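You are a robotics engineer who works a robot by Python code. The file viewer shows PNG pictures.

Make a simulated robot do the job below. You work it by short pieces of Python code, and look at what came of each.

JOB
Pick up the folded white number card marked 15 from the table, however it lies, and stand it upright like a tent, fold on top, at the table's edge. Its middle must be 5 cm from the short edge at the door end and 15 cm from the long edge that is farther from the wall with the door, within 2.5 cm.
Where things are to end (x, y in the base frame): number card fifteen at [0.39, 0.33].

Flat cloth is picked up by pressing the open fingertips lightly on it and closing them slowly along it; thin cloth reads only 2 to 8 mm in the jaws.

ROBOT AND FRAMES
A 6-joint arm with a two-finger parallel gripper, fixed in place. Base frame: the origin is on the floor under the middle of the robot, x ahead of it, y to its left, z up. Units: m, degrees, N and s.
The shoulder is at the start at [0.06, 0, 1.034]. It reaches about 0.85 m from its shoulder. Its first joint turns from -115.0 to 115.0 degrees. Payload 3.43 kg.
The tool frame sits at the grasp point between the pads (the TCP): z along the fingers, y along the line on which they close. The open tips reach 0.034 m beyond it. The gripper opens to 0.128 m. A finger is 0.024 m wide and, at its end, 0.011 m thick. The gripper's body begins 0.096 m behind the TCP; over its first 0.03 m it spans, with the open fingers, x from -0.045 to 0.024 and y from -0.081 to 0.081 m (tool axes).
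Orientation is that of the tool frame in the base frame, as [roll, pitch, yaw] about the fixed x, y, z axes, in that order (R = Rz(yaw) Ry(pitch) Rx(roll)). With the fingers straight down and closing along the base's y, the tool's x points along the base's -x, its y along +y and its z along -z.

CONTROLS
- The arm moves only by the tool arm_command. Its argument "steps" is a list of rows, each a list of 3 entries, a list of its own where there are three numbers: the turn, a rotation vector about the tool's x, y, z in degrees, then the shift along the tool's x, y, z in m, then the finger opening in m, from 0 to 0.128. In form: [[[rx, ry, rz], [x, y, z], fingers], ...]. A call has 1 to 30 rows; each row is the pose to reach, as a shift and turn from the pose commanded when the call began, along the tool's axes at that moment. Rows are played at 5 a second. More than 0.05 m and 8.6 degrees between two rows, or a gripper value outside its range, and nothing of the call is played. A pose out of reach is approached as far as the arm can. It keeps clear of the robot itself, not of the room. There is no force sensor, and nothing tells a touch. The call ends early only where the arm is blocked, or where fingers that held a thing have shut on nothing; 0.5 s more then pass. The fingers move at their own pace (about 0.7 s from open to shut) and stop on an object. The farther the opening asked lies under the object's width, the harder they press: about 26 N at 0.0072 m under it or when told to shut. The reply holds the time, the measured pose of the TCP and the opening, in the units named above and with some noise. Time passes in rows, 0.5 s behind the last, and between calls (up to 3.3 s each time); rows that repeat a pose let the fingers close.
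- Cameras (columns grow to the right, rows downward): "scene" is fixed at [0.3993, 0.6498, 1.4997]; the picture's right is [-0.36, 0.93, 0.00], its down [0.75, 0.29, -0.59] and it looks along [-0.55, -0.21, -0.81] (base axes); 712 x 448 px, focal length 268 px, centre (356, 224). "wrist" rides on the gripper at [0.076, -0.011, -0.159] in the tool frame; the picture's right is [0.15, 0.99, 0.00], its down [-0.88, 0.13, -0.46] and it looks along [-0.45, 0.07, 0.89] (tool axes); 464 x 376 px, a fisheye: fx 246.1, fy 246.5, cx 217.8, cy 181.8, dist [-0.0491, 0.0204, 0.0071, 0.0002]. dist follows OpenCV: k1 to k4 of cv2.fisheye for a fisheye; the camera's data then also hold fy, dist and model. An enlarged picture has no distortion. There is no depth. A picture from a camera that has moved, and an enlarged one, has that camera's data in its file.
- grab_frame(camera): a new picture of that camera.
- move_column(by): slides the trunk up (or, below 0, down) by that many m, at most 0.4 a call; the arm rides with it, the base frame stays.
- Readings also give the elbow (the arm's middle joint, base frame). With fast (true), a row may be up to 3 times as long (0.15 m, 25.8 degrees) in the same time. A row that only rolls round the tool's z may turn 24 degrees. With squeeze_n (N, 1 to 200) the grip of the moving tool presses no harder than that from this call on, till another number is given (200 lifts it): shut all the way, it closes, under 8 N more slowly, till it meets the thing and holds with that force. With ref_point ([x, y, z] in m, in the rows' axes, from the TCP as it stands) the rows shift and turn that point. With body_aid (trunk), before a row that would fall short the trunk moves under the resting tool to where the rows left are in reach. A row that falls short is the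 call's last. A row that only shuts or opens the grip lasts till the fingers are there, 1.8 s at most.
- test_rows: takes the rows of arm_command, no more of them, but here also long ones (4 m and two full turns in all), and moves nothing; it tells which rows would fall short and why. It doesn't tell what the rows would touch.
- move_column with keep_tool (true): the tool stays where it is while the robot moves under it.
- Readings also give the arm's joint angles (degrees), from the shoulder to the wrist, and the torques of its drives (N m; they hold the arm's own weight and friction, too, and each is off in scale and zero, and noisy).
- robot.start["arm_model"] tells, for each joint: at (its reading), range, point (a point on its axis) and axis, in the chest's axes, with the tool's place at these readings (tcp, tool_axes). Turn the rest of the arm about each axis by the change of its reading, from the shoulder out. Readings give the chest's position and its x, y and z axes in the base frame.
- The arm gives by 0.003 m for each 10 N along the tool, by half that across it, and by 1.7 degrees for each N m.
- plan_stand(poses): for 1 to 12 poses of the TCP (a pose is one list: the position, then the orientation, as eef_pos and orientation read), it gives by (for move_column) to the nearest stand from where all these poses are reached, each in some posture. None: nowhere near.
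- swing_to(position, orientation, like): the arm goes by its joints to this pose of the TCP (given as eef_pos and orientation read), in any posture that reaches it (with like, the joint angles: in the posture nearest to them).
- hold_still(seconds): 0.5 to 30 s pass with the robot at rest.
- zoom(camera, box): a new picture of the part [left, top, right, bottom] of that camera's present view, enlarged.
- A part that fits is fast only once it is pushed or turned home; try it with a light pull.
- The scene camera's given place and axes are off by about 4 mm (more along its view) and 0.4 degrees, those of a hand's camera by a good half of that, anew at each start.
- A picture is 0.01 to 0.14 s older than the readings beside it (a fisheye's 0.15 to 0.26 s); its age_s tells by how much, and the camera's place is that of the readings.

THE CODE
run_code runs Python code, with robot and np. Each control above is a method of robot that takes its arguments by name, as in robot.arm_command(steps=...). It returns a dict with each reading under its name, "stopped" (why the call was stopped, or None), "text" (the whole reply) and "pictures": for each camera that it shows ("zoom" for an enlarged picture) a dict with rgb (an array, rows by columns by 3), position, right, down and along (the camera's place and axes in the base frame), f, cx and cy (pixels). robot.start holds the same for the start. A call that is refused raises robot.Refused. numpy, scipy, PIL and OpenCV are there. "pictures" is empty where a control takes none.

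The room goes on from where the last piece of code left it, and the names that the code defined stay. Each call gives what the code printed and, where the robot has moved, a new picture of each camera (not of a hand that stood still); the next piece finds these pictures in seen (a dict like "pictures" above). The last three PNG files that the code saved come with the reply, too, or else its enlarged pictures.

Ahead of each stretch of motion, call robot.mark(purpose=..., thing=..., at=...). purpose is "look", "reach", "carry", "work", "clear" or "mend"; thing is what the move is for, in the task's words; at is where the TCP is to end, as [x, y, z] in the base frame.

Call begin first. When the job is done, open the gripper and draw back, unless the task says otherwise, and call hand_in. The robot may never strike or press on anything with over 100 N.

Request:
begin()

```text
The code runs in /workdir/runs/start0.
time: 0.0
eef_pos: [0.2694, 0.3025, 1.0459]
orientation: [180.0, 0.0, -180.0]
opening: 0.1279
joint angles: [-55.5, 5.6, 0.0, 96.6, 0.0, 77.9, 55.5]
joint torques: [0.17, -7.12, 0.35, -5.03, 0.05, -0.06, -0.01]
elbow: [0.0984, 0.0518, 1.3271]
trunk travel left (down, up): [-0.714, 0.276]
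chest position: [0.0001, 0.0005, 1.0349]
chest axes: [[1.0, -0.0002, 0.0], [0.0002, 1.0, 0.0], [0.0, 0.0, 1.0]]
at 0 s; pictures: scene, wrist
```

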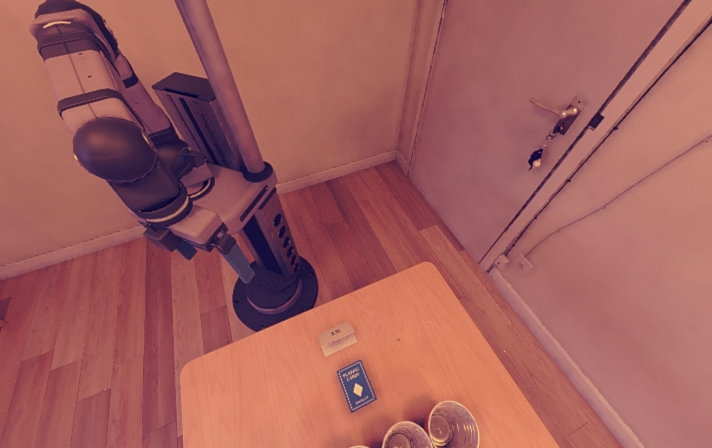

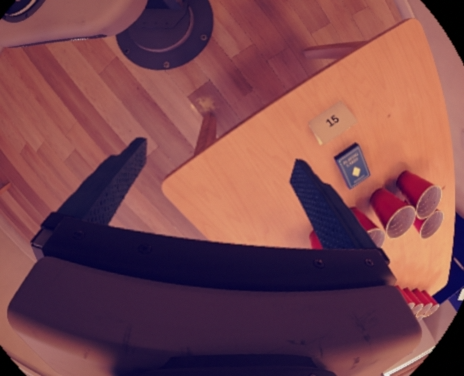

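```python
import json
from PIL import Image
s=robot.start
print({k:v for k,v in s.items() if k!='pictures'})
for c,p in s['pictures'].items(): print(c,{k:v for k,v in p.items() if k!='rgb'})
z1=robot.zoom(camera='scene',box=[300,305,380,375])
z2=robot.zoom(camera='wrist',box=[295,85,375,155])
z3=robot.zoom(camera='scene',box=[160,230,560,448])
for z in (z1,z2,z3):
    p=z['pictures']['zoom'];print(p['rgb'].shape,{k:v for k,v in p.items() if k!='rgb'})
```

```text
{'stopped': None, 'text': 'time: 0.0\neef_pos: [0.2694, 0.3025, 1.0459]\norientation: [180.0, 0.0, -180.0]\nopening: 0.1279\njoint angles: [-55.5, 5.6, 0.0, 96.6, 0.0, 77.9, 55.5]\njoint torques: [0.17, -7.12, 0.35, -5.03, 0.05, -0.06, -0.01]\nelbow: [0.0984, 0.0518, 1.3271]\ntrunk travel left (down, up): [-0.714, 0.276]\nchest position: [0.0001, 0.0005, 1.0349]\nchest axes: [[1.0, -0.0002, 0.0], [0.0002, 1.0, 0.0], [0.0, 0.0, 1.0]]', 'time': 0.0, 'eef_pos': [0.2694, 0.3025, 1.0459], 'orientation': [180.0, 0.0, -180.0], 'opening': 0.1279, 'joint angles': [-55.5, 5.6, 0.0, 96.6, 0.0, 77.9, 55.5], 'joint torques': [0.17, -7.12, 0.35, -5.03, 0.05, -0.06, -0.01], 'elbow': [0.0984, 0.0518, 1.3271], 'trunk travel left (down, up)': [-0.714, 0.276], 'chest position': [0.0001, 0.0005, 1.0349], 'chest axes': [[1.0, -0.0002, 0.0], [0.0002, 1.0, 0.0], [0.0, 0.0, 1.0]], 'arm_model': {'at': [-55.5, 5.58, 0.0, 96.57, 0.0, 77.86, 55.51], 'range': [[-112.0, 112.0], [-18.0, 155.0], [0.0, 0.0], [2.0, 147.0], [-164.0, 164.0], [-115.0, 115.0], [-172.0, 172.0]], 'point': [[0.06, 0.0, -0.1], [0.06, 0.0, 0.0], [0.0649, 0.0071, 0.0887], [0.0961, 0.0525, 0.2922], [0.1539, 0.1367, 0.306], [0.268, 0.3027, 0.2626], [0.268, 0.3027, 0.1926]], 'axis': [[0.0, 0.0, -1.0], [-0.8241, 0.5664, 0.0], [0.0, 0.0, 0.0], [-0.8241, 0.5664, 0.0], [0.5537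, 0.8057, -0.2105], [-0.8241, 0.5664, 0.0], [0.0, -0.0001, -1.0]], 'slides': [False, False, False, False, False, False, False], 'tcp': [0.268, 0.3027, 0.0116], 'tool_axes': [[-1.0, 0.0002, 0.0], [0.0002, 1.0, -0.0001], [0.0, -0.0001, -1.0]]}}
scene {'position': array([0.3993, 0.6498, 1.4997]), 'right': array([-0.3573,  0.934 ,  0.    ]), 'down': array([ 0.7531,  0.288 , -0.5916]), 'along': array([-0.5525, -0.2113, -0.8063]), 'f': 267.6, 'cx': 356.0, 'cy': 224.0, 'age_s': 0.067}
wrist {'position': array([0.1915, 0.2913, 1.2053]), 'right': array([-1.463e-01,  9.893e-01, -6.000e-04]), 'down': array([0.8805, 0.1305, 0.4557]), 'along': array([ 0.4508,  0.0661, -0.8901]), 'f': 246.1, 'cx': 217.8, 'cy': 181.8, 'fy': 246.5, 'dist': array([-0.0491,  0.0204,  0.0071,  0.0002]), 'model': 'fisheye', 'age_s': 0.218}
(448, 712, 3) {'position': array([0.3993, 0.6498, 1.4997]), 'right': array([-0.3573,  0.934 ,  0.    ]), 'down': array([ 0.7531,  0.288 , -0.5916]), 'along': array([-0.5525, -0.2113, -0.8063]), 'f': 1712.8, 'cx': 458.4, 'cy': -518.4, 'age_s': 0.067}
(464, 464, 3) {'position': array([0.1915, 0.2913, 1.2053]), 'right': array([-1.463e-01,  9.893e-01, -6.000e-04]), 'down': array([0.8805, 0.1305, 0.4557]), 'along': array([ 0.4508,  0.0661, -0.8901]), 'f': 944.6, 'cx': -309.7, 'cy': 523.1, 'age_s': 0.218}
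(448, 712, 3) {'position': array([0.3993, 0.6498, 1.4997]), 'right': array([-0.3573,  0.934 ,  0.    ]), 'down': array([ 0.7531,  0.288 , -0.5916]), 'along': array([-0.5525, -0.2113, -0.8063]), 'f': 476.4, 'cx': 348.9, 'cy': 49.3, 'age_s': 0.067}
at 0 s; pictures: 002_zoom.png, 003_zoom.png, 004_zoom.png
```

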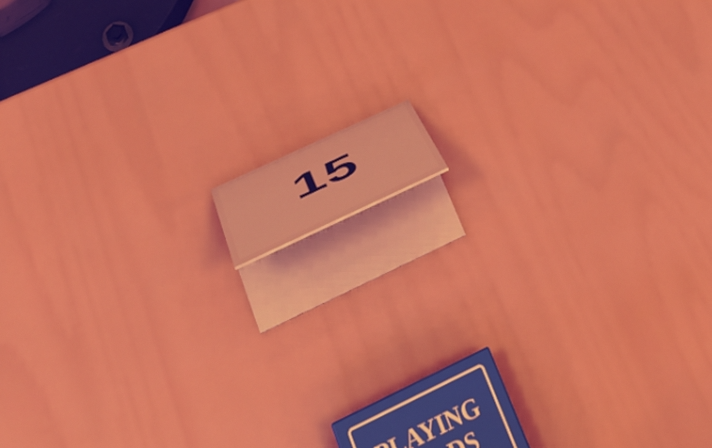

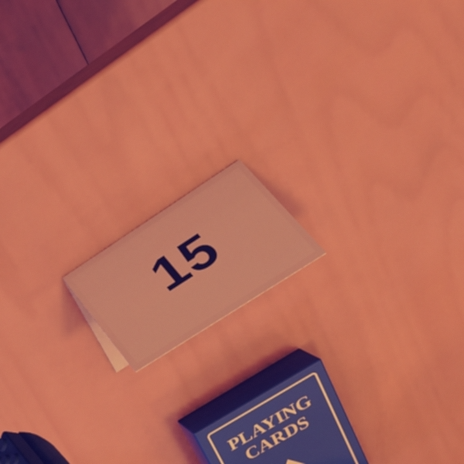

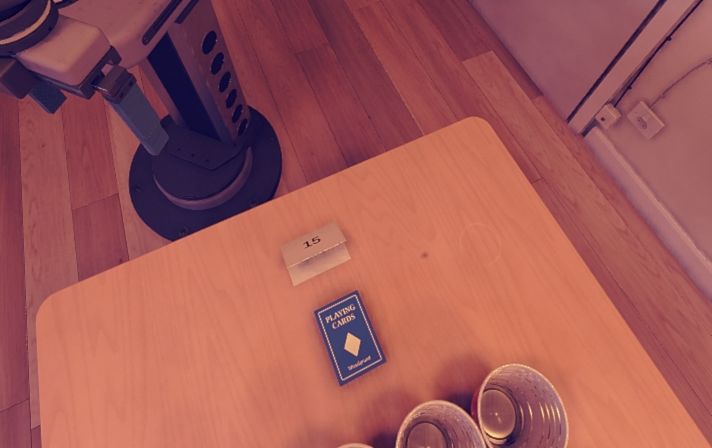

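```python
def ray(p,u,v):
    d=np.array(p['along'])+np.array(p['right'])*(u-p['cx'])/p['f']+np.array(p['down'])*(v-p['cy'])/p.get('fy',p['f'])
    return np.array(p['position']),d/np.linalg.norm(d)
def tri(*rs):
    A=np.zeros((3,3));b=np.zeros(3)
    for o,d in rs:
        M=np.eye(3)-np.outer(d,d);A+=M;b+=M@o
    x=np.linalg.solve(A,b)
    return x,[round(float(np.linalg.norm(np.cross(x-o,d))),4) for o,d in rs]
def onz(r,z):
    o,d=r;return o+d*(z-o[2])/d[2]
def proj(p,X):
    d=np.array(X)-p['position'];return (p['cx']+p['f']*(d@p['right'])/(d@p['along']),p['cy']+p['f']*(d@p['down'])/(d@p['along']))
P1=z1['pictures']['zoom'];P2=z2['pictures']['zoom'];P3=z3['pictures']['zoom']
np.set_printoptions(precision=4,suppress=True)
for n,a,b in [('foldL',(213,188),(64,279)),('foldR',(410,100),(238,159)),('upL',(236,267),(135,372)),('upR',(449,169),(326,254)),('lowL',(261,333),(116,373)),('boxR',(488,348),(320,360)),('boxL',(332,425),(193,434))]:
    print(n,*tri(ray(P1,*a),ray(P2,*b)))
for i,P in enumerate((P1,P2)):
    Image.fromarray(P['rgb']).resize((P['rgb'].shape[1]*2,P['rgb'].shape[0]*2),Image.LANCZOS).save(f'a{i}.png')
```

```text
foldL [0.2647 0.486  0.7453] [0.0027, 0.0027]
foldR [0.2006 0.5494 0.7409] [0.0027, 0.0027]
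upL [0.2947 0.5156 0.7847] [0.0024, 0.0024]
upR [0.2313 0.5797 0.7836] [0.0025, 0.0025]
lowL [0.3071 0.528  0.7436] [0.0022, 0.0022]
boxR [0.2822 0.6158 0.7595] [0.0021, 0.0021]
boxL [0.3282 0.5694 0.7596] [0.002, 0.002]
at 0 s; pictures: a0.png, a1.png
```

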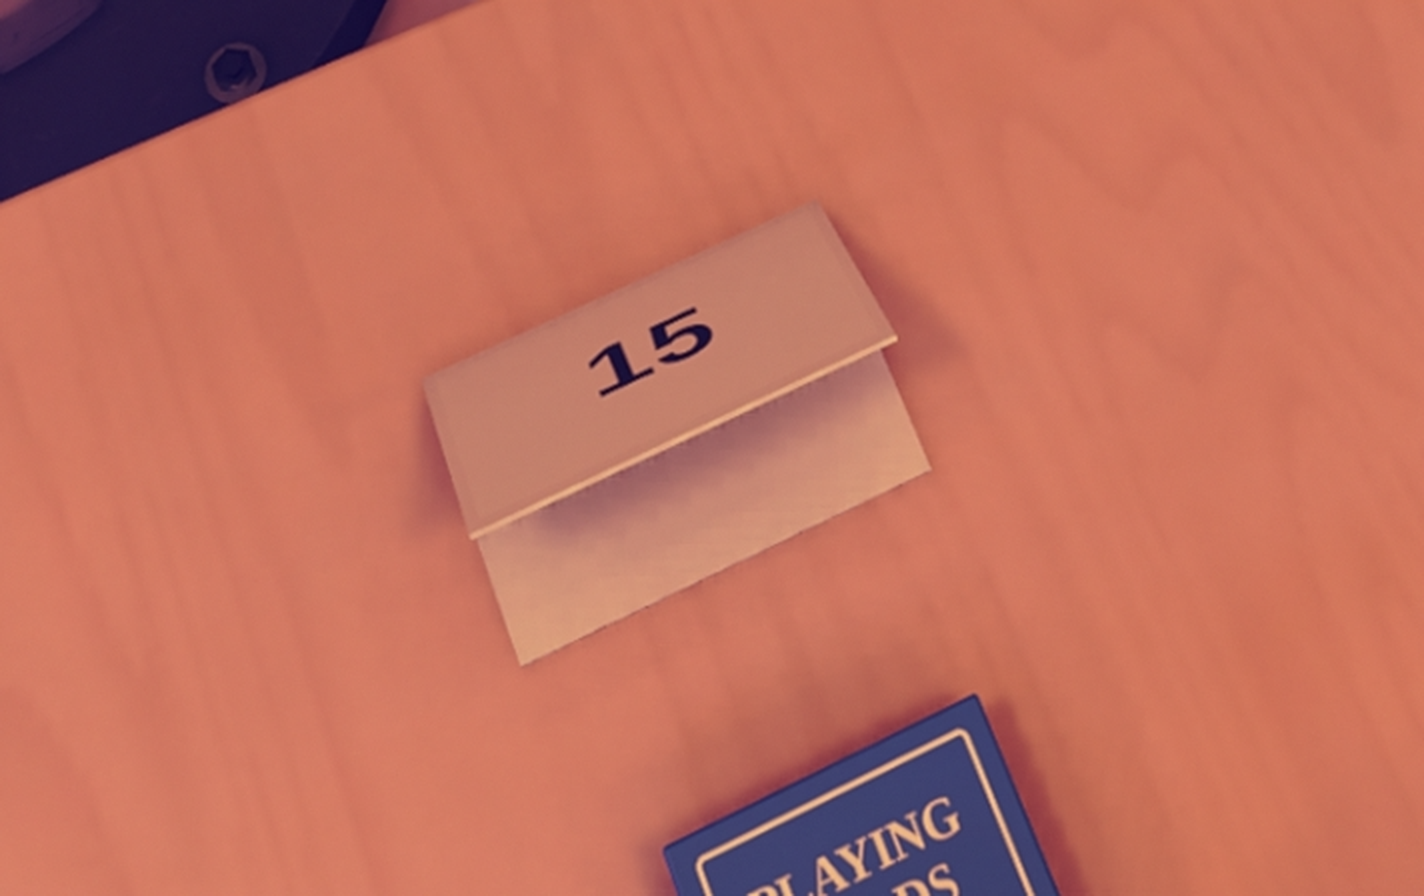

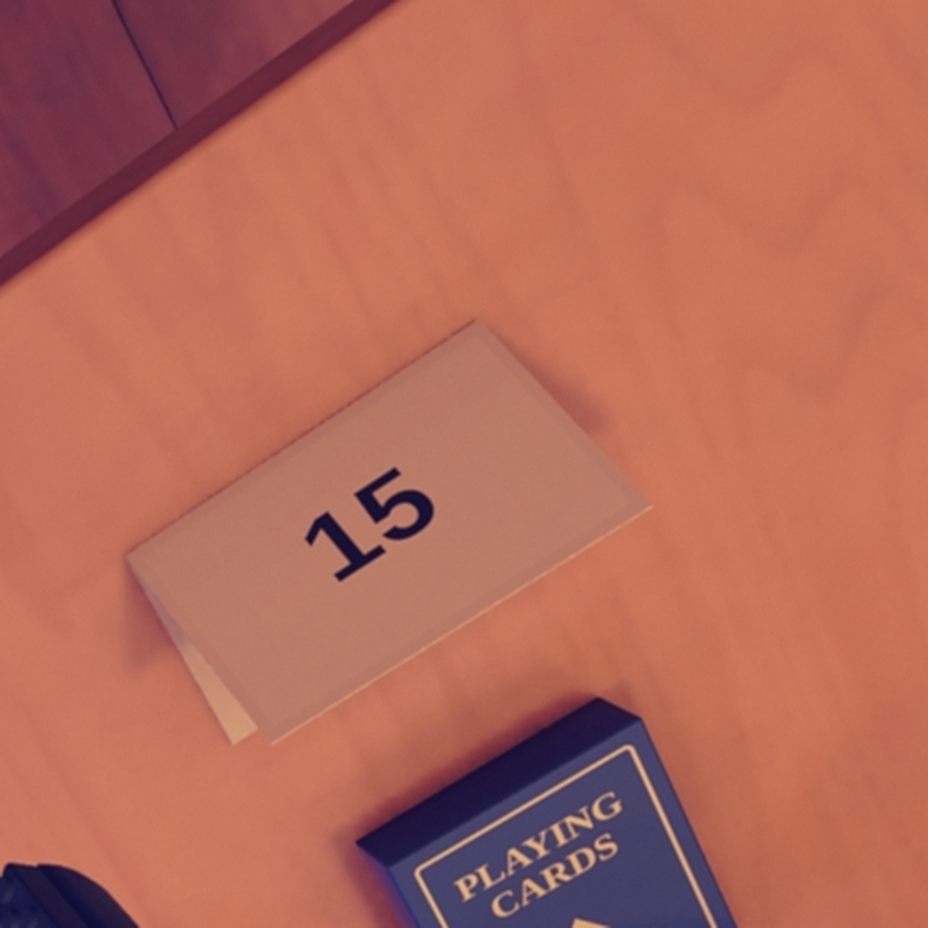

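```python
U=np.array([1,1,0])/2**.5; V=np.array([-1,1,0])/2**.5; Z=np.array([0,0,1.])
for n,px in [('short1',(60,290)),('short2',(250,209)),('short3',(460,119)),('longL1',(36,330)),('longL2',(39,440)),('longR1',(495,130)),('longR2',(700,425))]:
    X=onz(ray(P3,*px),0.742);print(n,X,round(X@U,4),round(X@V,4))
for n,px in [('cup',(522,410)),('cup',(440,445))]:
    X=onz(ray(P3,*px),0.86);print(n,X,round(X@U,4),round(X@V,4))
print('target',np.array([.39,.33,0])@U,np.array([.39,.33,0])@V,'fold',np.array([.2327,.5177,0])@U,np.array([.2327,.5177,0])@V)
S=s['pictures']['scene']
for z in (0.8,0.9,1.0):print('pole',onz(ray(S,258,172),z))
from scipy.spatial.transform import Rotation as Rot, Slerp
from scipy.optimize import least_squares
am=s['arm_model']
def fk(q,h=1.0349):
    R=np.eye(3);t=np.zeros(3);pts=[]
    for i in range(7):
        a=np.array(am['axis'][i]);p=np.array(am['point'][i]);pts.append(R@p+t+[0,0,h])
        if np.linalg.norm(a)<.5: continue
        Ri=Rot.from_rotvec(a/np.linalg.norm(a)*np.radians(q[i]-am['at'][i])).as_matrix()
        t=t+R@(p-Ri@p);R=R@Ri
    return R@np.array(am['tcp'])+t+[0,0,h],R@np.array(am['tool_axes']).T,pts
idx=[0,1,3,4,5,6];rg=np.array(am['range'])[idx]
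def full(x):
    q=np.zeros(7);q[idx]=x;return q
def ik(p,R,h,q0,bounded=True):
    def f(x):
        pp,RR,_=fk(full(x),h);return np.r_[(pp-p)*5,Rot.from_matrix(RR@R.T).as_rotvec()]
    x0=np.array(q0)[idx]
    r=least_squares(f,np.clip(x0,rg[:,0]+.01,rg[:,1]-.01),bounds=(rg[:,0],rg[:,1])) if bounded else least_squares(f,x0)
    return full(r.x),np.linalg.norm(r.fun)
def allik(p,R,h):
    out=[];rs=np.random.RandomState(0)
    for k in range(14):
        q,e=ik(p,R,h,[-60,30,0,100,rs.uniform(-160,160),rs.uniform(-110,110),rs.uniform(-170,170)])
        if e<1e-3 and not any(np.abs(q-o).max()<1 for o in out):out.append(q)
    return [list(map(int,o.round())) for o in out]
def Rtool(tilt,camup,az=45):
    d=np.array([np.cos(np.radians(az)),np.sin(np.radians(az)),0]);t=np.radians(tilt)
    z=d*np.cos(t)-Z*np.sin(t);x=(d*np.sin(t)+Z*np.cos(t))*(1 if camup else -1)
    return np.c_[x,np.cross(z,x),z]
F=np.array([.2327,.5177,.742])
for h in (1.2,1.035,.9,.75):
  for cu in (True,False):
    R=Rtool(42,cu);p=F+.035*U+.014*Z-.034*R[:,2]
    R2=Rtool(26,not cu);p2=np.array([.39,.33,.76])-.034*R2[:,2]
    print(h,cu,'pick',allik(p,R,h),'place',allik(p2,R2,h))
```

```text
short1 [0.4299 0.2164 0.742 ] 0.457 -0.151
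short2 [0.2289 0.417  0.742 ] 0.4568 0.133
short3 [-0.0468  0.6911  0.742 ] 0.4556 0.5217
longL1 [0.4819 0.22   0.742 ] 0.4963 -0.1852
longL2 [0.5739 0.3079 0.742 ] 0.6235 -0.188
longR1 [-0.0475  0.7534  0.742 ] 0.4992 0.5663
longR2 [0.2672 1.069  0.742 ] 0.9448 0.5669
cup [0.3421 0.8263 0.86  ] 0.8262 0.3424
cup [0.4016 0.7516 0.86  ] 0.8155 0.2475
target 0.5091168824543142 -0.042426406871192826 fold 0.5306129286023852 0.20152543263816608
pole [-0.1756  0.0331  0.8   ]
pole [-0.0934  0.1213  0.9   ]
pole [-0.0112  0.2094  1.    ]
1.2 True pick [[-83, 76, 0, 91, 47, -39, 168], [-83, 76, 0, 91, -133, 39, -12]] place [[-45, 88, 0, 116, 0, -87, 0]]
1.2 False pick [[-83, 76, 0, 91, 47, -39, -12], [-83, 76, 0, 91, -133, 39, 168]] place []
1.035 True pick [[-83, 47, 0, 109, 60, -32, 152], [-83, 47, 0, 109, -120, 32, -28]] place [[-45, 53, 0, 143, 0, -80, 0]]
1.035 False pick [[-83, 47, 0, 109, -120, 32, 152], [-83, 47, 0, 109, 60, -32, -28]] place []
0.9 True pick [[-83, 27, 0, 111, 92, -27, 116], [-83, 27, 0, 111, -88, 27, -64]] place []
0.9 False pick [[-83, 27, 0, 111, -88, 27, 116], [-83, 27, 0, 111, 92, -27, -64]] place []
0.75 True pick [[-83, 13, 0, 99, 131, -37, 71], [-83, 13, 0, 99, -49, 37, -109]] place [[-45, -16, 0, 144, 0, -12, 0]]
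0.75 False pick [[-83, 13, 0, 99, -49, 37, 71], [-83, 13, 0, 99, 131, -37, -109]] place []
at 0 s; pictures: none, as the robot has not moved
```

```python
Rg=Rtool(42,True);pg=F+.035*U+.014*Z-.034*Rg[:,2]
pre=pg+.065*Z-.03*U
qpre,e=ik(pre,Rg,1.035,[-83,47,0,109,60,-32,152]);print(pg,pre,qpre,e,Rot.from_matrix(Rg).as_euler('xyz',degrees=True))
q0=np.array(s['joint angles'])
for t in np.linspace(0,1,9):
    p,R,pts=fk(q0+(qpre-q0)*t);print(round(t,2),p,'cam',p+R@[.076,-.011,-.159],'wrist',pts[5])
Rp=Rtool(26,False);pp=np.array([.388,.331,.76])-.034*Rp[:,2]
eul=lambda R:list(Rot.from_matrix(R).as_euler('xyz',degrees=True))
print(robot.plan_stand(poses=[list(pre)+eul(Rg),list(pg)+eul(Rg)])['text'])
print(robot.plan_stand(poses=[list(pp)+eul(Rp),list(pp+.08*Z-.04*U)+eul(Rp)])['text'])
z4=robot.zoom(camera='scene',box=[20,0,380,330])
```

```text
[0.2396 0.5246 0.7788] [0.2184 0.5034 0.8438] [-85.9156  34.2901   0.     117.0076  70.6075 -31.0574 142.4474] 2.357987031413114e-15 [180. -48.  45.]
0.0 [0.2678 0.3024 1.0462] cam [0.192  0.2917 1.2053] wrist [0.268  0.3028 1.2972]
0.12 [0.2413 0.3735 1.014 ] cam [0.1729 0.3467 1.1745] wrist [0.2543 0.3273 1.2604]
0.25 [0.2148 0.4353 0.9888] cam [0.155  0.3979 1.1507] wrist [0.2364 0.3479 1.2231]
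0.38 [0.1938 0.4858 0.9673] cam [0.1428 0.442  1.1306] wrist [0.2152 0.3641 1.1858]
0.5 [0.1819 0.5228 0.9458] cam [0.1383 0.4759 1.1104] wrist [0.1914 0.3756 1.1489]
0.62 [0.18   0.5445 0.9219] cam [0.1413 0.4966 1.0873] wrist [0.1658 0.3821 1.1126]
0.75 [0.1872 0.5491 0.895 ] cam [0.149  0.5018 1.0608] wrist [0.1393 0.3835 1.0775]
0.88 [0.201  0.5352 0.8675] cam [0.1576 0.4904 1.0327] wrist [0.1126 0.3799 1.0437]
1.0 [0.2184 0.5034 0.8437] cam [0.163  0.4636 1.0065] wrist [0.0865 0.3715 1.0116]
by: 0.0
by: 0.2
at 0 s; pictures: scene, wrist, 007_zoom.png
```

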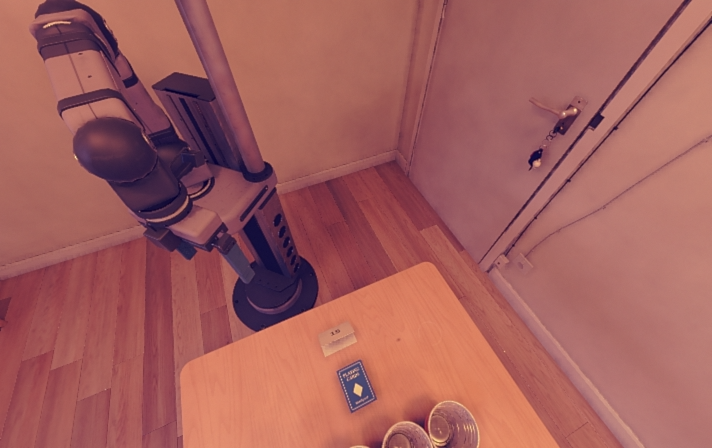

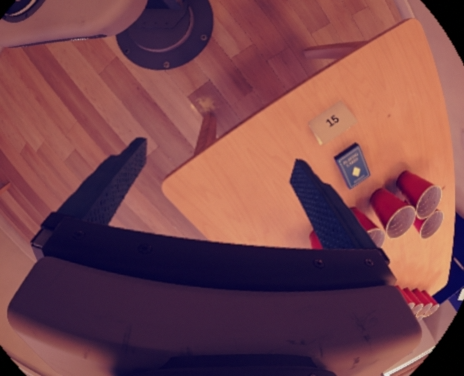

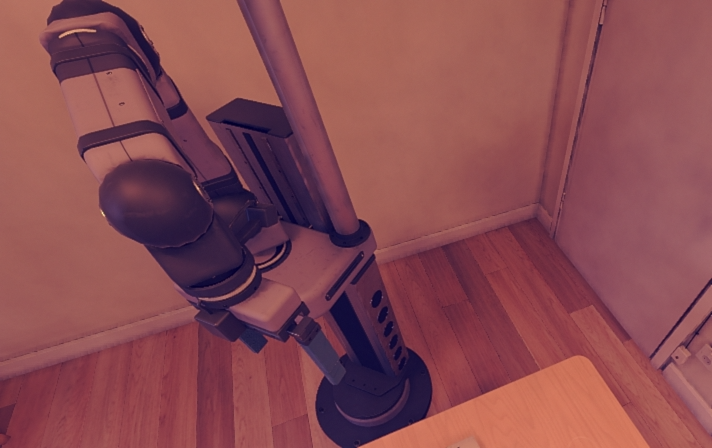

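```python
robot.mark(purpose='reach',thing='number card 15',at=[float(x) for x in pg])
r=robot.swing_to(position=[float(x) for x in pre],orientation=[180.,-48.,45.],like=[float(x) for x in qpre])
print(r['text'])
```

```text
time: 3.4
eef_pos: [0.2187, 0.5019, 0.8436]
orientation: [-179.9, -48.1, 44.6]
opening: 0.1279
joint angles: [-85.9, 34.2, 0.0, 117.1, 70.9, -31.2, 142.4]
joint torques: [0.01, -9.91, 0.44, -3.41, -0.25, -0.78, -0.02]
elbow: [0.0732, 0.1942, 1.2606]
trunk travel left (down, up): [-0.714, 0.276]
chest position: [0.0001, 0.0005, 1.0349]
chest axes: [[1.0, 0.0, 0.0], [0.0, 1.0, 0.0], [0.0, 0.0, 1.0]]
at 3 s; pictures: scene, wrist
```

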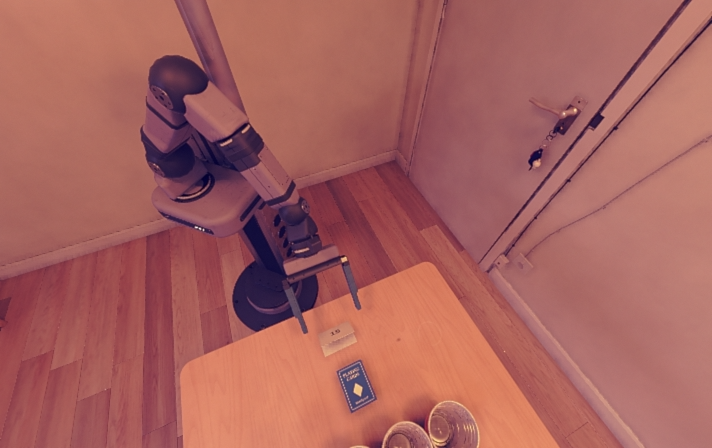

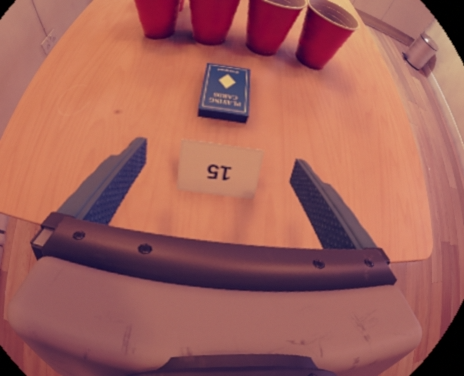

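```python
z5=robot.zoom(camera='wrist',box=[160,105,280,225]);P5=z5['pictures']['zoom']
z6=robot.zoom(camera='scene',box=[280,275,380,365]);P6=z6['pictures']['zoom']
z7=robot.zoom(camera='wrist',box=[110,60,330,280]);P7=z7['pictures']['zoom']
print(z5['text'])
for i,P in enumerate((P5,P6,P7)):
    print({k:v for k,v in P.items() if k!='rgb'})
    Image.fromarray(P['rgb']).resize((P['rgb'].shape[1]*2,P['rgb'].shape[0]*2),Image.LANCZOS).save(f'b{i}.png')
```

```text
3.63 times; it has an f, cx and cy of its own
{'position': array([0.1635, 0.4627, 1.0067]), 'right': array([ 0.7658, -0.634 ,  0.1075]), 'down': array([-0.5678, -0.7452, -0.3496]), 'along': array([ 0.3018,  0.2067, -0.9307]), 'f': 893.4, 'cx': 222.8, 'cy': 299.0, 'age_s': 0.223}
{'position': array([0.3993, 0.6498, 1.4997]), 'right': array([-0.3573,  0.934 ,  0.    ]), 'down': array([ 0.7531,  0.288 , -0.5916]), 'along': array([-0.5525, -0.2113, -0.8063]), 'f': 1332.2, 'cx': 485.4, 'cy': -253.9, 'age_s': 0.106}
{'position': array([0.1635, 0.4627, 1.0067]), 'right': array([ 0.7658, -0.634 ,  0.1075]), 'down': array([-0.5678, -0.7452, -0.3496]), 'along': array([ 0.3018,  0.2067, -0.9307]), 'f': 429.0, 'cx': 226.3, 'cy': 260.9, 'age_s': 0.223}
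at 3 s; pictures: b0.png, b1.png, b2.png
```

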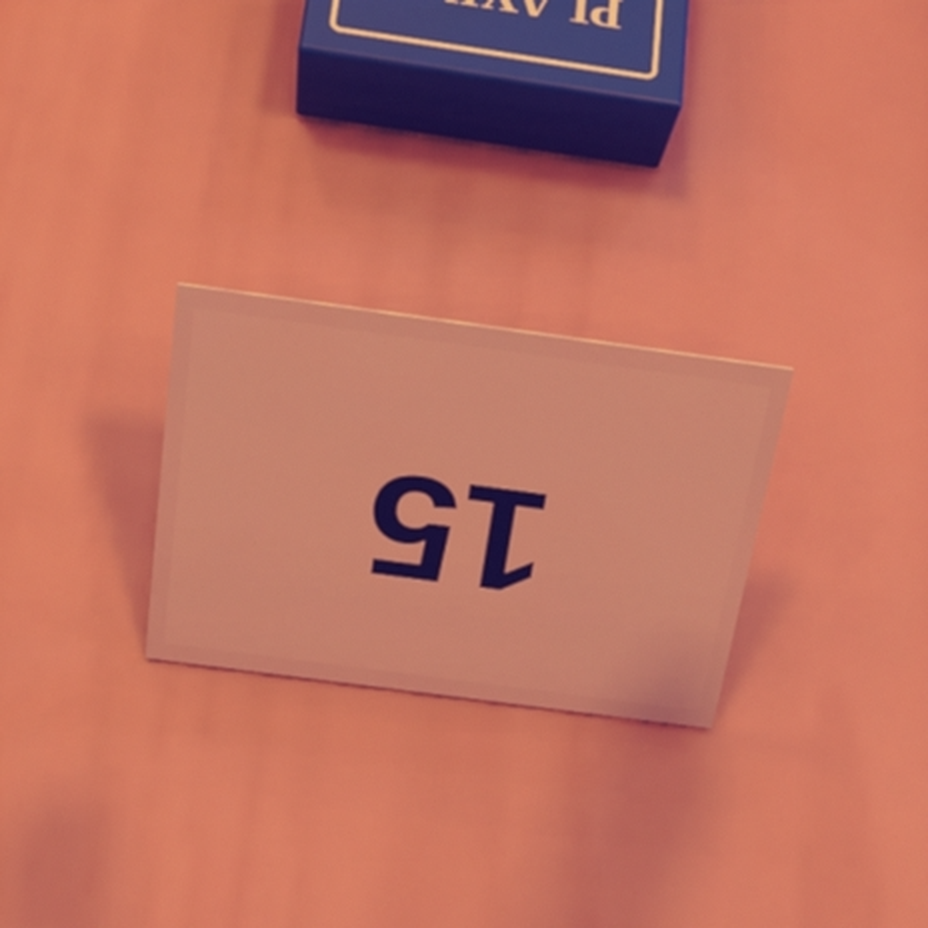

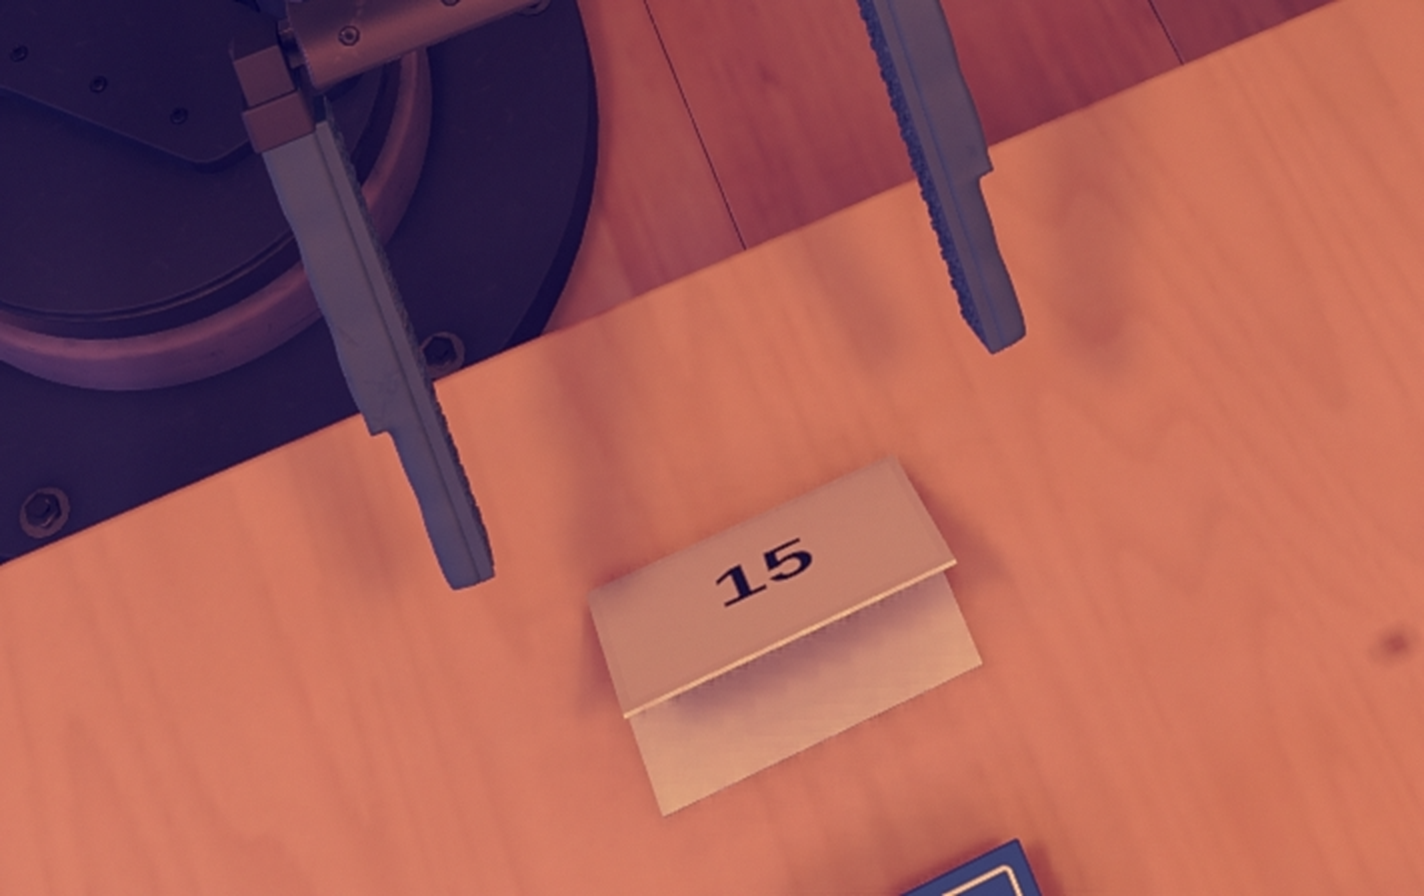

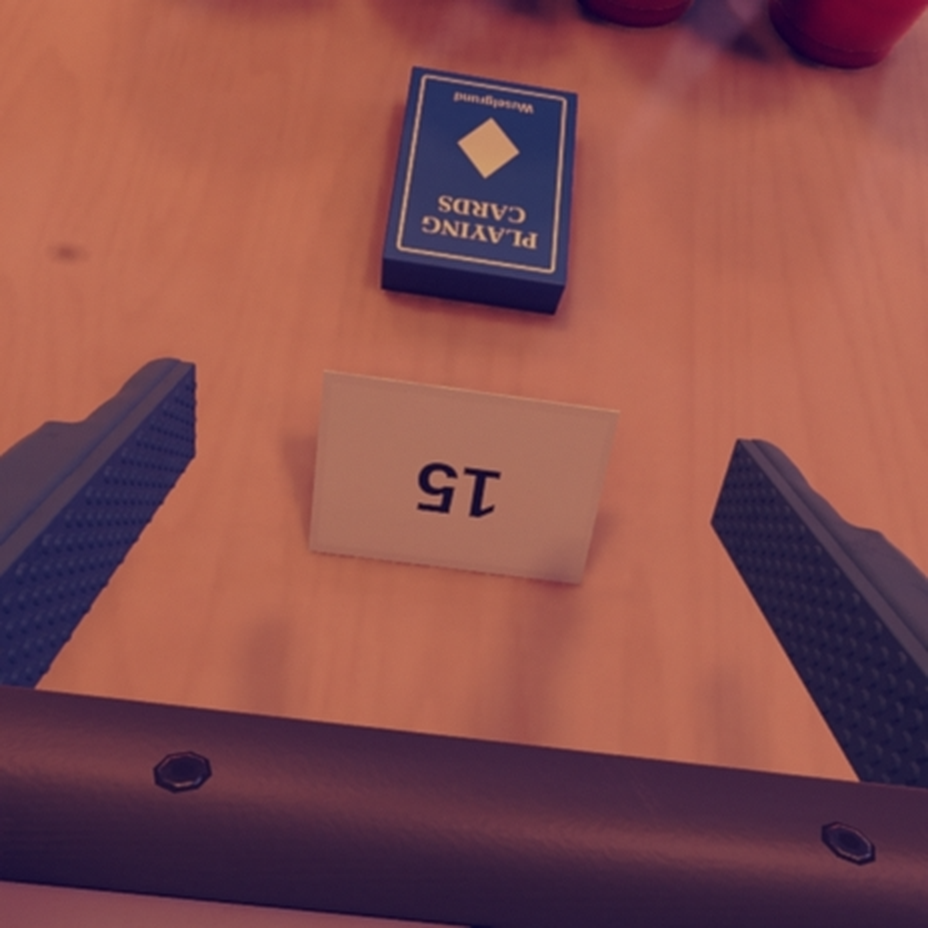

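```python
def pose(r): return np.array(r['eef_pos']),Rot.from_euler('xyz',r['orientation'],degrees=True).as_matrix()
pc,Rc=pose(r)
obs={'foldL':[(P1,425,380),(P2,127,556),(P5,711,728)],'foldR':[(P1,819,200),(P2,476,319),(P5,146,658)],
'upL':[(P1,471,537),(P2,272,744),(P5,793,369)],'upR':[(P1,897,338),(P2,653,508),(P5,178,284)],
'lowL':[(P1,521,666),(P2,232,746)],'boxR':[(P1,976,695),(P2,641,719),(P5,299,46)],'boxL':[(P1,664,848),(P2,391,869),(P5,683,104)],
'boxRb':[(P2,598,697),(P5,296,113)],'boxLb':[(P2,357,842),(P5,658,167)]}
for n,o in obs.items():
    print(n,*tri(*[ray(P,u/2,v/2) for P,u,v in o]),'wrist only',*(tri(*[ray(P,u/2,v/2) for P,u,v in o if P is not P1]) if n!='lowL' else ''))
# finger tip check
for sy in (-1,1):
  for sx in (1,-1):
    X=pc+Rc@[.012*sx,.064*sy,.034];print(sy,sx,np.array(proj(P7,X))*2,np.array(proj(P6,X))*2)
def adj(P,c):
    M=np.c_[P['right'],P['down'],P['along']];M2=M@Rot.from_rotvec(np.radians(c[3:6])).as_matrix()
    Q=dict(P);Q.update(position=P['position']+M@c[:3],right=M2[:,0],down=M2[:,1],along=M2[:,2]);return Q
issc=lambda P:abs(P['position'][2]-1.4997)<1e-3
names=list(obs)
def res(x):
    o=[x[:3]/.004,x[3:6]/.4,x[6:9]/.0022,x[9:12]/.25]
    for i,n in enumerate(names):
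        for P,u,v in obs[n]:
            Q=adj(P,x[:6] if issc(P) else x[6:12]);o.append((np.array(proj(Q,x[12+3*i:15+3*i]))-[u/2,v/2])/1.2)
    return np.concatenate(o)
x0=np.r_[np.zeros(12),np.concatenate([tri(*[ray(P,u/2,v/2) for P,u,v in obs[n]])[0] for n in names])]
sol=least_squares(res,x0,x_scale='jac');print(sol.cost,sol.x[:12])
C=np.sqrt(np.diag(np.linalg.inv(sol.jac.T@sol.jac)))
for i,n in enumerate(names):
    X=sol.x[12+3*i:15+3*i];print(n,X,'u,v',round(X@U,4),round(X@V,4),C[12+3*i:15+3*i])
print(pc@U,pc@V)
```

```text
foldL [0.2655 0.4833 0.7467] [0.0048, 0.0009, 0.0047] wrist only [0.2638 0.4787 0.757 ] [0.001, 0.001]
foldR [0.2027 0.5465 0.7428] [0.0056, 0.0008, 0.0056] wrist only [0.2027 0.5357 0.7633] [0.0001, 0.0001]
upL [0.2955 0.513  0.7863] [0.0046, 0.0011, 0.0049] wrist only [0.2928 0.5076 0.7954] [0.0017, 0.0017]
upR [0.2329 0.5768 0.784 ] [0.0052, 0.0013, 0.0058] wrist only [0.2304 0.5633 0.8037] [0.0016, 0.0016]
lowL [0.3071 0.5278 0.7438] [0.0021, 0.0021] wrist only
boxR [0.2836 0.613  0.76  ] [0.005, 0.0012, 0.0058] wrist only [0.2793 0.5999 0.7769] [0.002, 0.002]
boxL [0.3288 0.5663 0.7622] [0.0048, 0.0015, 0.0059] wrist only [0.3239 0.5577 0.7749] [0.0023, 0.0023]
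boxRb [0.279  0.5993 0.7605] [0.0019, 0.0019] wrist only [0.279  0.5993 0.7605] [0.0019, 0.0019]
boxLb [0.3236 0.5576 0.7574] [0.0021, 0.0021] wrist only [0.3236 0.5576 0.7574] [0.0021, 0.0021]
-1 1 [184.3893 356.2989] [964.4371 375.1046]
-1 -1 [183.8468 452.0285] [939.8559 340.7371]
1 1 [723.7821 433.164 ] [474.7596 591.0836]
1 -1 [696.2124 521.2869] [466.1516 547.594 ]
5.568924484484588 [-0.0022  0.0018  0.0024 -0.2182 -0.2559  0.1246 -0.003  -0.0001 -0.0005
  0.0465 -0.1797 -0.0074]
foldL [0.2674 0.4821 0.7389] u,v 0.53 0.1518 [0.0012 0.0008 0.0034]
foldR [0.2036 0.5456 0.7382] u,v 0.5298 0.2418 [0.001  0.0013 0.0036]
upL [0.2977 0.5122 0.7805] u,v 0.5727 0.1517 [0.0012 0.0009 0.003 ]
upR [0.2339 0.5759 0.7807] u,v 0.5726 0.2418 [0.0011 0.0014 0.0032]
lowL [0.3101 0.5241 0.7398] u,v 0.5899 0.1513 [0.0013 0.0011 0.0034]
boxR [0.285  0.6122 0.757 ] u,v 0.6344 0.2314 [0.0013 0.0015 0.0032]
boxL [0.331  0.5657 0.7575] u,v 0.6341 0.1659 [0.0014 0.0012 0.0031]
boxRb [0.2847 0.6119 0.7389] u,v 0.634 0.2313 [0.0017 0.0022 0.0042]
boxLb [0.3301 0.5651 0.7401] u,v 0.633 0.1661 [0.0017 0.0014 0.0035]
0.5095411465230261 0.20025264043203025
at 3 s; pictures: none, as the robot has not moved
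```

```python
known=[(P7,pc+Rc@[.012,-.064,.034],195,363),(P7,pc+Rc@[-.012,-.064,.034],195,455),(P7,pc+Rc@[.012,.064,.034],738,440),(P7,pc+Rc@[-.012,.064,.034],711,522),
(P6,pc+Rc@[.012,-.064,.034],992,352),(P6,pc+Rc@[.012,.064,.034],494,577)]
def res2(x):
    o=[res(x)]
    for P,X,u,v in known:
        o.append((np.array(proj(adj(P,x[:6] if issc(P) else x[6:12]),X))-[u/2,v/2])/1.8)
    return np.concatenate(o)
sol=least_squares(res2,sol.x,x_scale='jac');print(sol.cost,sol.x[:12],sol.fun[-12:])
C=np.sqrt(np.diag(np.linalg.inv(sol.jac.T@sol.jac)))
pts={}
for i,n in enumerate(names):
    X=sol.x[12+3*i:15+3*i];pts[n]=X;print(n,X,'u,v',round(X@U,4),round(X@V,4),C[12+3*i:15+3*i])
cs,cw=sol.x[:6],sol.x[6:12]
for n,px in [('short1',(60,290)),('short2',(250,209)),('short3',(460,119)),('longL1',(36,330)),('longL2',(39,440)),('longR1',(495,130)),('longR2',(700,425))]:
    X=onz(ray(adj(P3,cs),*px),0.739);print(n,X,round(X@U,4),round(X@V,4))
```

```text
9.706629177283155 [-0.0026  0.0032  0.0056 -0.2689 -0.2071  0.2665 -0.0022 -0.001   0.0007
 -0.0282 -0.2305  0.1217] [ 0.4437 -0.6884  0.2254  0.3532 -0.0691 -1.099  -0.3681  0.676  -0.9869
  1.0053  0.8954 -0.8211]
foldL [0.268  0.4823 0.739 ] u,v 0.5305 0.1515 [0.0005 0.0004 0.0014]
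foldR [0.2045 0.5457 0.7383] u,v 0.5305 0.2412 [0.0005 0.0006 0.0016]
upL [0.2981 0.5122 0.7806] u,v 0.573 0.1514 [0.0005 0.0004 0.0011]
upR [0.2348 0.5758 0.7807] u,v 0.5732 0.2411 [0.0005 0.0006 0.0012]
lowL [0.3105 0.524  0.7399] u,v 0.5901 0.151 [0.0006 0.0006 0.0016]
boxR [0.2857 0.6117 0.7572] u,v 0.6346 0.2306 [0.0006 0.0007 0.0013]
boxL [0.3314 0.5654 0.7576] u,v 0.6341 0.1654 [0.0006 0.0005 0.0012]
boxRb [0.2854 0.6116 0.739 ] u,v 0.6343 0.2306 [0.0011 0.0017 0.0029]
boxLb [0.3307 0.5649 0.74  ] u,v 0.6333 0.1656 [0.0012 0.001  0.0022]
short1 [0.4343 0.2119 0.739 ] 0.4569 -0.1573
short2 [0.2345 0.413  0.739 ] 0.4579 0.1262
short3 [-0.0378  0.6861  0.739 ] 0.4584 0.5119
longL1 [0.4862 0.2152 0.739 ] 0.496 -0.1916
longL2 [0.5782 0.3027 0.739 ] 0.6229 -0.1948
longR1 [-0.0383  0.7478  0.739 ] 0.5017 0.5559
longR2 [0.274  1.0606 0.739 ] 0.9437 0.5562
at 3 s; pictures: none, as the robot has not moved
```

```python
TZ=.739
F=.5305*U+.1963*V+TZ*Z
pg=F+.036*U+.014*Z-.034*Rg[:,2]
cmd=[pre.copy(),Rg.copy()]
def rows(path,frm=None):
    p0,R0=frm or cmd
    return [[[float(a) for a in Rot.from_matrix(R0.T@R).as_rotvec(degrees=True)],[float(a) for a in R0.T@(p-p0)],float(g)] for p,R,g in path]
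def go(path,**k):
    r=robot.arm_command(steps=rows(path),**k);cmd[:]=[path[-1][0].copy(),path[-1][1].copy()];print(r['stopped'],r['text']);return r
sm=lambda t:(lambda t:t*t*(3-2*t))(np.clip(t,0,1))
path=[(pre+(pg-pre)*sm(t),Rg,.128-.016*t) for t in np.linspace(0,1,7)[1:]]
print(pg,robot.test_rows(steps=rows(path))['text'])
robot.mark(purpose='reach',thing='number card 15',at=[float(x) for x in pg])
r=go(path)
z8=robot.zoom(camera='wrist',box=[110,60,330,280]);z9=robot.zoom(camera='scene',box=[290,290,380,370])
```

```text
[0.2439 0.5215 0.7758] every row is in reach
None time: 5.0
eef_pos: [0.244, 0.5218, 0.7762]
orientation: [179.9, -47.9, 45.3]
opening: 0.112
joint angles: [-82.3, 47.3, 0.0, 109.6, 58.1, -32.0, 153.2]
joint torques: [0.5, -11.24, 0.3, -2.9, -0.32, -0.81, 0.06]
elbow: [0.0912, 0.2401, 1.2079]
joints allow a turn about the tool's z of: [20.0, -320.0]
trunk travel left (down, up): [-0.714, 0.276]
chest position: [0.0001, 0.0005, 1.0349]
chest axes: [[1.0, 0.0, 0.0], [0.0, 1.0, 0.0], [0.0, 0.0, 1.0]]
at 5 s; pictures: scene, wrist, 016_zoom.png, 017_zoom.png
```

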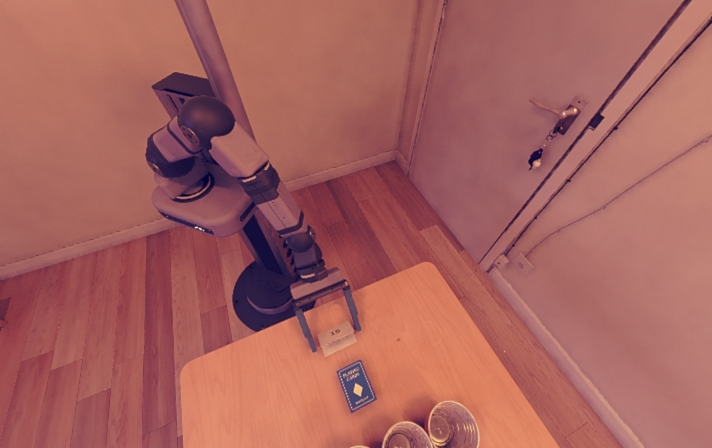

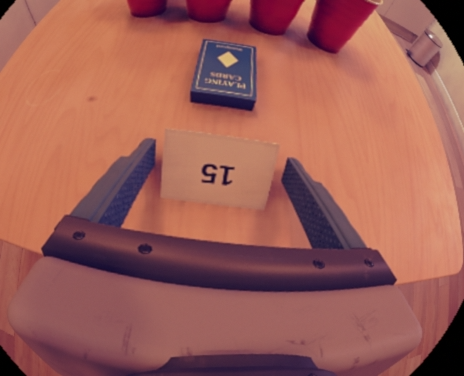

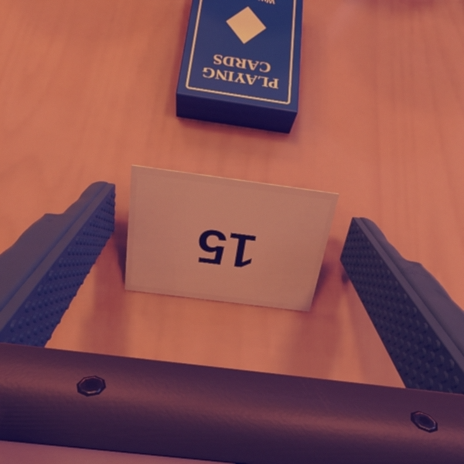

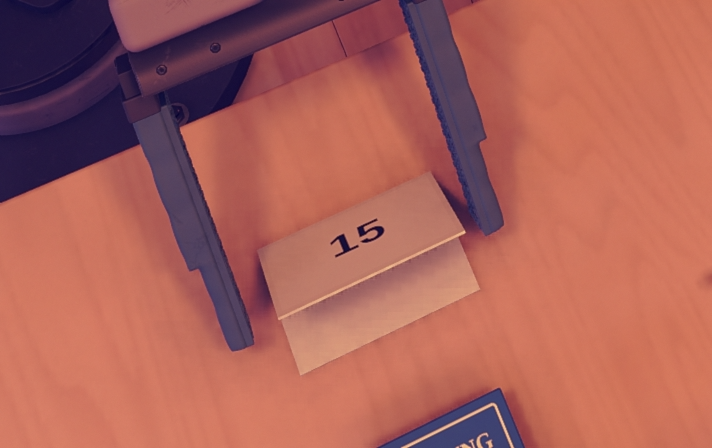

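```python
P8=z8['pictures']['zoom']
for n in ('foldL','foldR','upL','upR'):print(n,np.array(proj(adj(P8,cw),pts[n])))
r=go([(pg,Rg,0.)],squeeze_n=6)
z10=robot.zoom(camera='wrist',box=[140,90,300,250]);z11=robot.zoom(camera='scene',box=[290,290,380,370])
```

```text
foldL [312.1317 312.3566]
foldR [127.4574 289.8505]
upL [343.2699 194.2567]
upR [135.1251 163.9469]
None time: 6.7
eef_pos: [0.2442, 0.5219, 0.776]
orientation: [179.9, -47.9, 45.3]
opening: 0.0896
joint angles: [-82.3, 47.4, 0.0, 109.6, 58.0, -32.0, 153.3]
joint torques: [0.32, -11.26, 0.43, -3.02, -0.26, -0.84, 0.04]
elbow: [0.0938, 0.2381, 1.2088]
joints allow a turn about the tool's z of: [20.0, -320.0]
trunk travel left (down, up): [-0.714, 0.276]
chest position: [0.0001, 0.0005, 1.0349]
chest axes: [[1.0, 0.0, 0.0], [0.0, 1.0, 0.0], [0.0, 0.0, 1.0]]
at 7 s; pictures: scene, wrist, 020_zoom.png, 021_zoom.png
```

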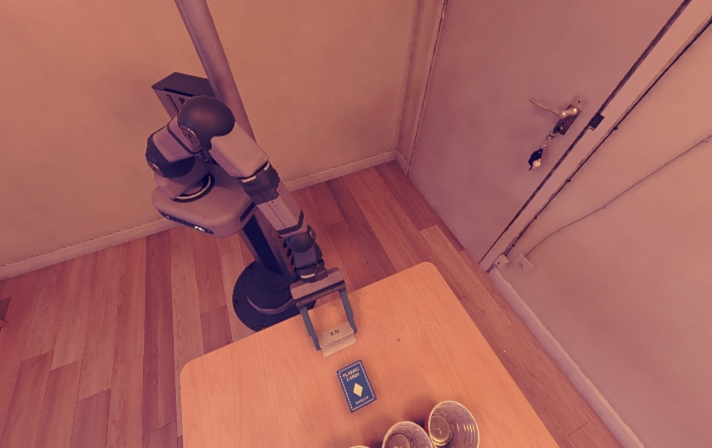

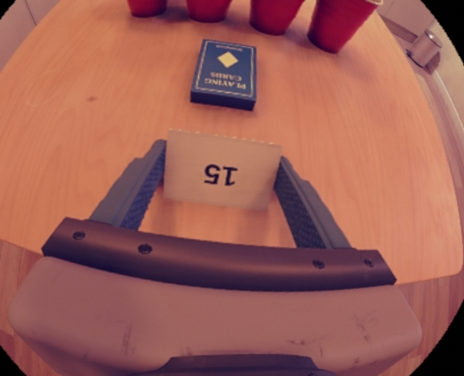

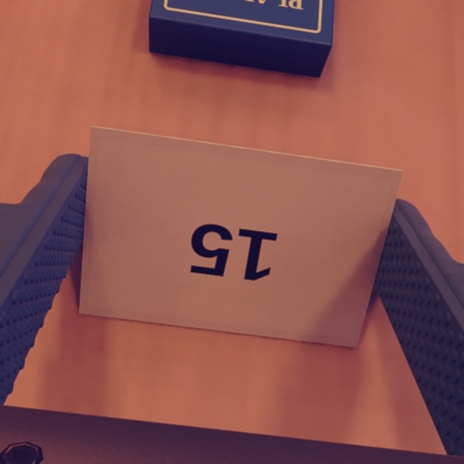

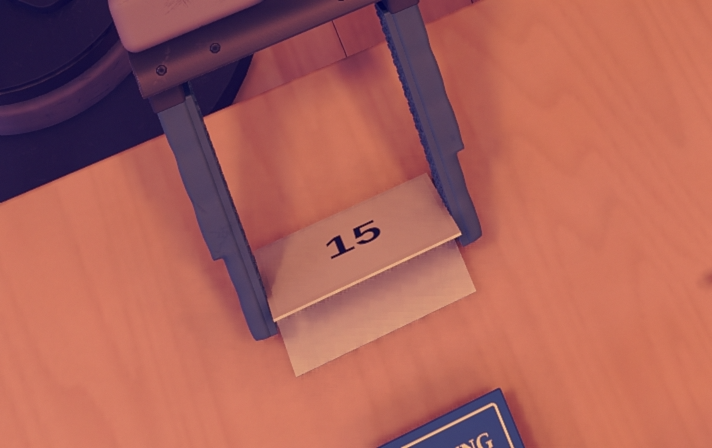

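```python
pgm,Rgm=pose(r)
loc={'fold':F,'up':(pts['upL']+pts['upR'])/2,'low':F+.06*U}
loc={k:Rgm.T@(X-pgm)*[1,0,1] for k,X in loc.items()};print(loc)
b=(loc['up']+loc['low'])/2-loc['fold'];e=loc['up']-loc['low']
print(np.degrees(np.arctan2(b[0],b[2])),np.degrees(np.arctan2(e[0],-e[2])))
Rp=Rtool(25.7,False);T=np.array([.3895,.3295,TZ])
pp=T-Rp@((loc['up']+loc['low'])/2);print(pp,{k:pp+Rp@X for k,X in loc.items()})
robot.mark(purpose='carry',thing='number card 15',at=[float(x) for x in pp])
r=robot.move_column(by=0.17);print(r['text'])
cmd[0]=cmd[0]+.17*Z
hov=pp+.025*Z
path=[];N=26
def ease(t,a=.15):
    v=1/(1-a)
    return v*t*t/(2*a) if t<a else (1-v*(1-t)**2/(2*a) if t>1-a else v*(t-a/2))
for t in np.linspace(0,1,N+1)[1:]:
    k=ease(t);R=Rtool(42+(25.7-42)*k,True)@Rot.from_euler('z',-180*k,degrees=True).as_matrix()
    p=cmd[0]+(hov-cmd[0])*k;p[2]=cmd[0][2]+(hov[2]-cmd[0][2])*sm((t-.25)/.75)
    path.append((p,R,0.))
q=np.array(r['joint angles']);h=r['chest position'][2]
for p,R,g in path[1::2]:
    q,e=ik(p,R,h,q)
    low=min((p+R@(X+[0,y,0]))[2] for X in loc.values() for y in(-.045,.045));lb=min((p+R@[x,y,-.096])[2] for x in(-.045,.024) for y in(-.081,.081))
    print(q.round(),round(e,4),round(low-TZ,3),round(lb-TZ,3))
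print(robot.test_rows(steps=rows(path))['text'])
z12=robot.zoom(camera='wrist',box=[140,90,300,250])
```

```text
{'fold': array([-0.035 , -0.    ,  0.0165]), 'up': array([0.0245, 0.    , 0.0201]), 'low': array([0.0053, 0.    , 0.061 ])}
64.21438987449086 25.19645833793295
[0.3682 0.3082 0.77  ] {'fold': array([0.3894, 0.3294, 0.7944]), 'up': array([0.3735, 0.3135, 0.7392]), 'low': array([0.4055, 0.3455, 0.7388])}
time: 9.3
eef_pos: [0.2445, 0.5211, 0.947]
orientation: [179.9, -47.9, 45.2]
opening: 0.0898
joint angles: [-82.3, 47.4, 0.0, 109.5, 58.1, -32.1, 153.3]
joint torques: [0.2, -11.71, 0.36, -2.6, -0.14, -0.77, 0.0]
elbow: [0.0909, 0.2391, 1.3805]
trunk travel left (down, up): [-0.884, 0.106]
chest position: [-0.0001, 0.0008, 1.2043]
chest axes: [[1.0, 0.0, 0.0], [0.0, 1.0, -0.0001], [0.0, 0.0001, 1.0]]
[-82.  47.   0. 111.  56. -33. 151.] 0.0 0.167 0.233
[-81.  46.   0. 114.  50. -35. 144.] 0.0 0.161 0.219
[-79.  46.   0. 119.  43. -39. 133.] 0.0 0.153 0.204
[-77.  46.   0. 123.  37. -43. 122.] 0.0 0.143 0.191
[-74.  48.   0. 126.  32. -48. 110.] 0.0 0.127 0.176
[-71.  52.   0. 128.  27. -55.  98.] 0.0 0.107 0.161
[-68.  57.   0. 128.  22. -61.  84.] 0.0 0.086 0.139
[-65.  63.   0. 128.  18. -68.  69.] 0.0 0.066 0.113
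[-60.  69.   0. 126.  14. -74.  53.] 0.0 0.048 0.093
[-56.  75.   0. 124.  10. -80.  37.] 0.0 0.035 0.08
[-51.  80.   0. 121.   5. -84.  19.] 0.0 0.029 0.075
[-46.  84.   0. 119.   1. -87.   5.] 0.0 0.026 0.076
[-45.  85.   0. 119.  -0. -88.  -0.] 0.0 0.025 0.076
every row is in reach
at 9 s; pictures: scene, wrist, 025_zoom.png
```

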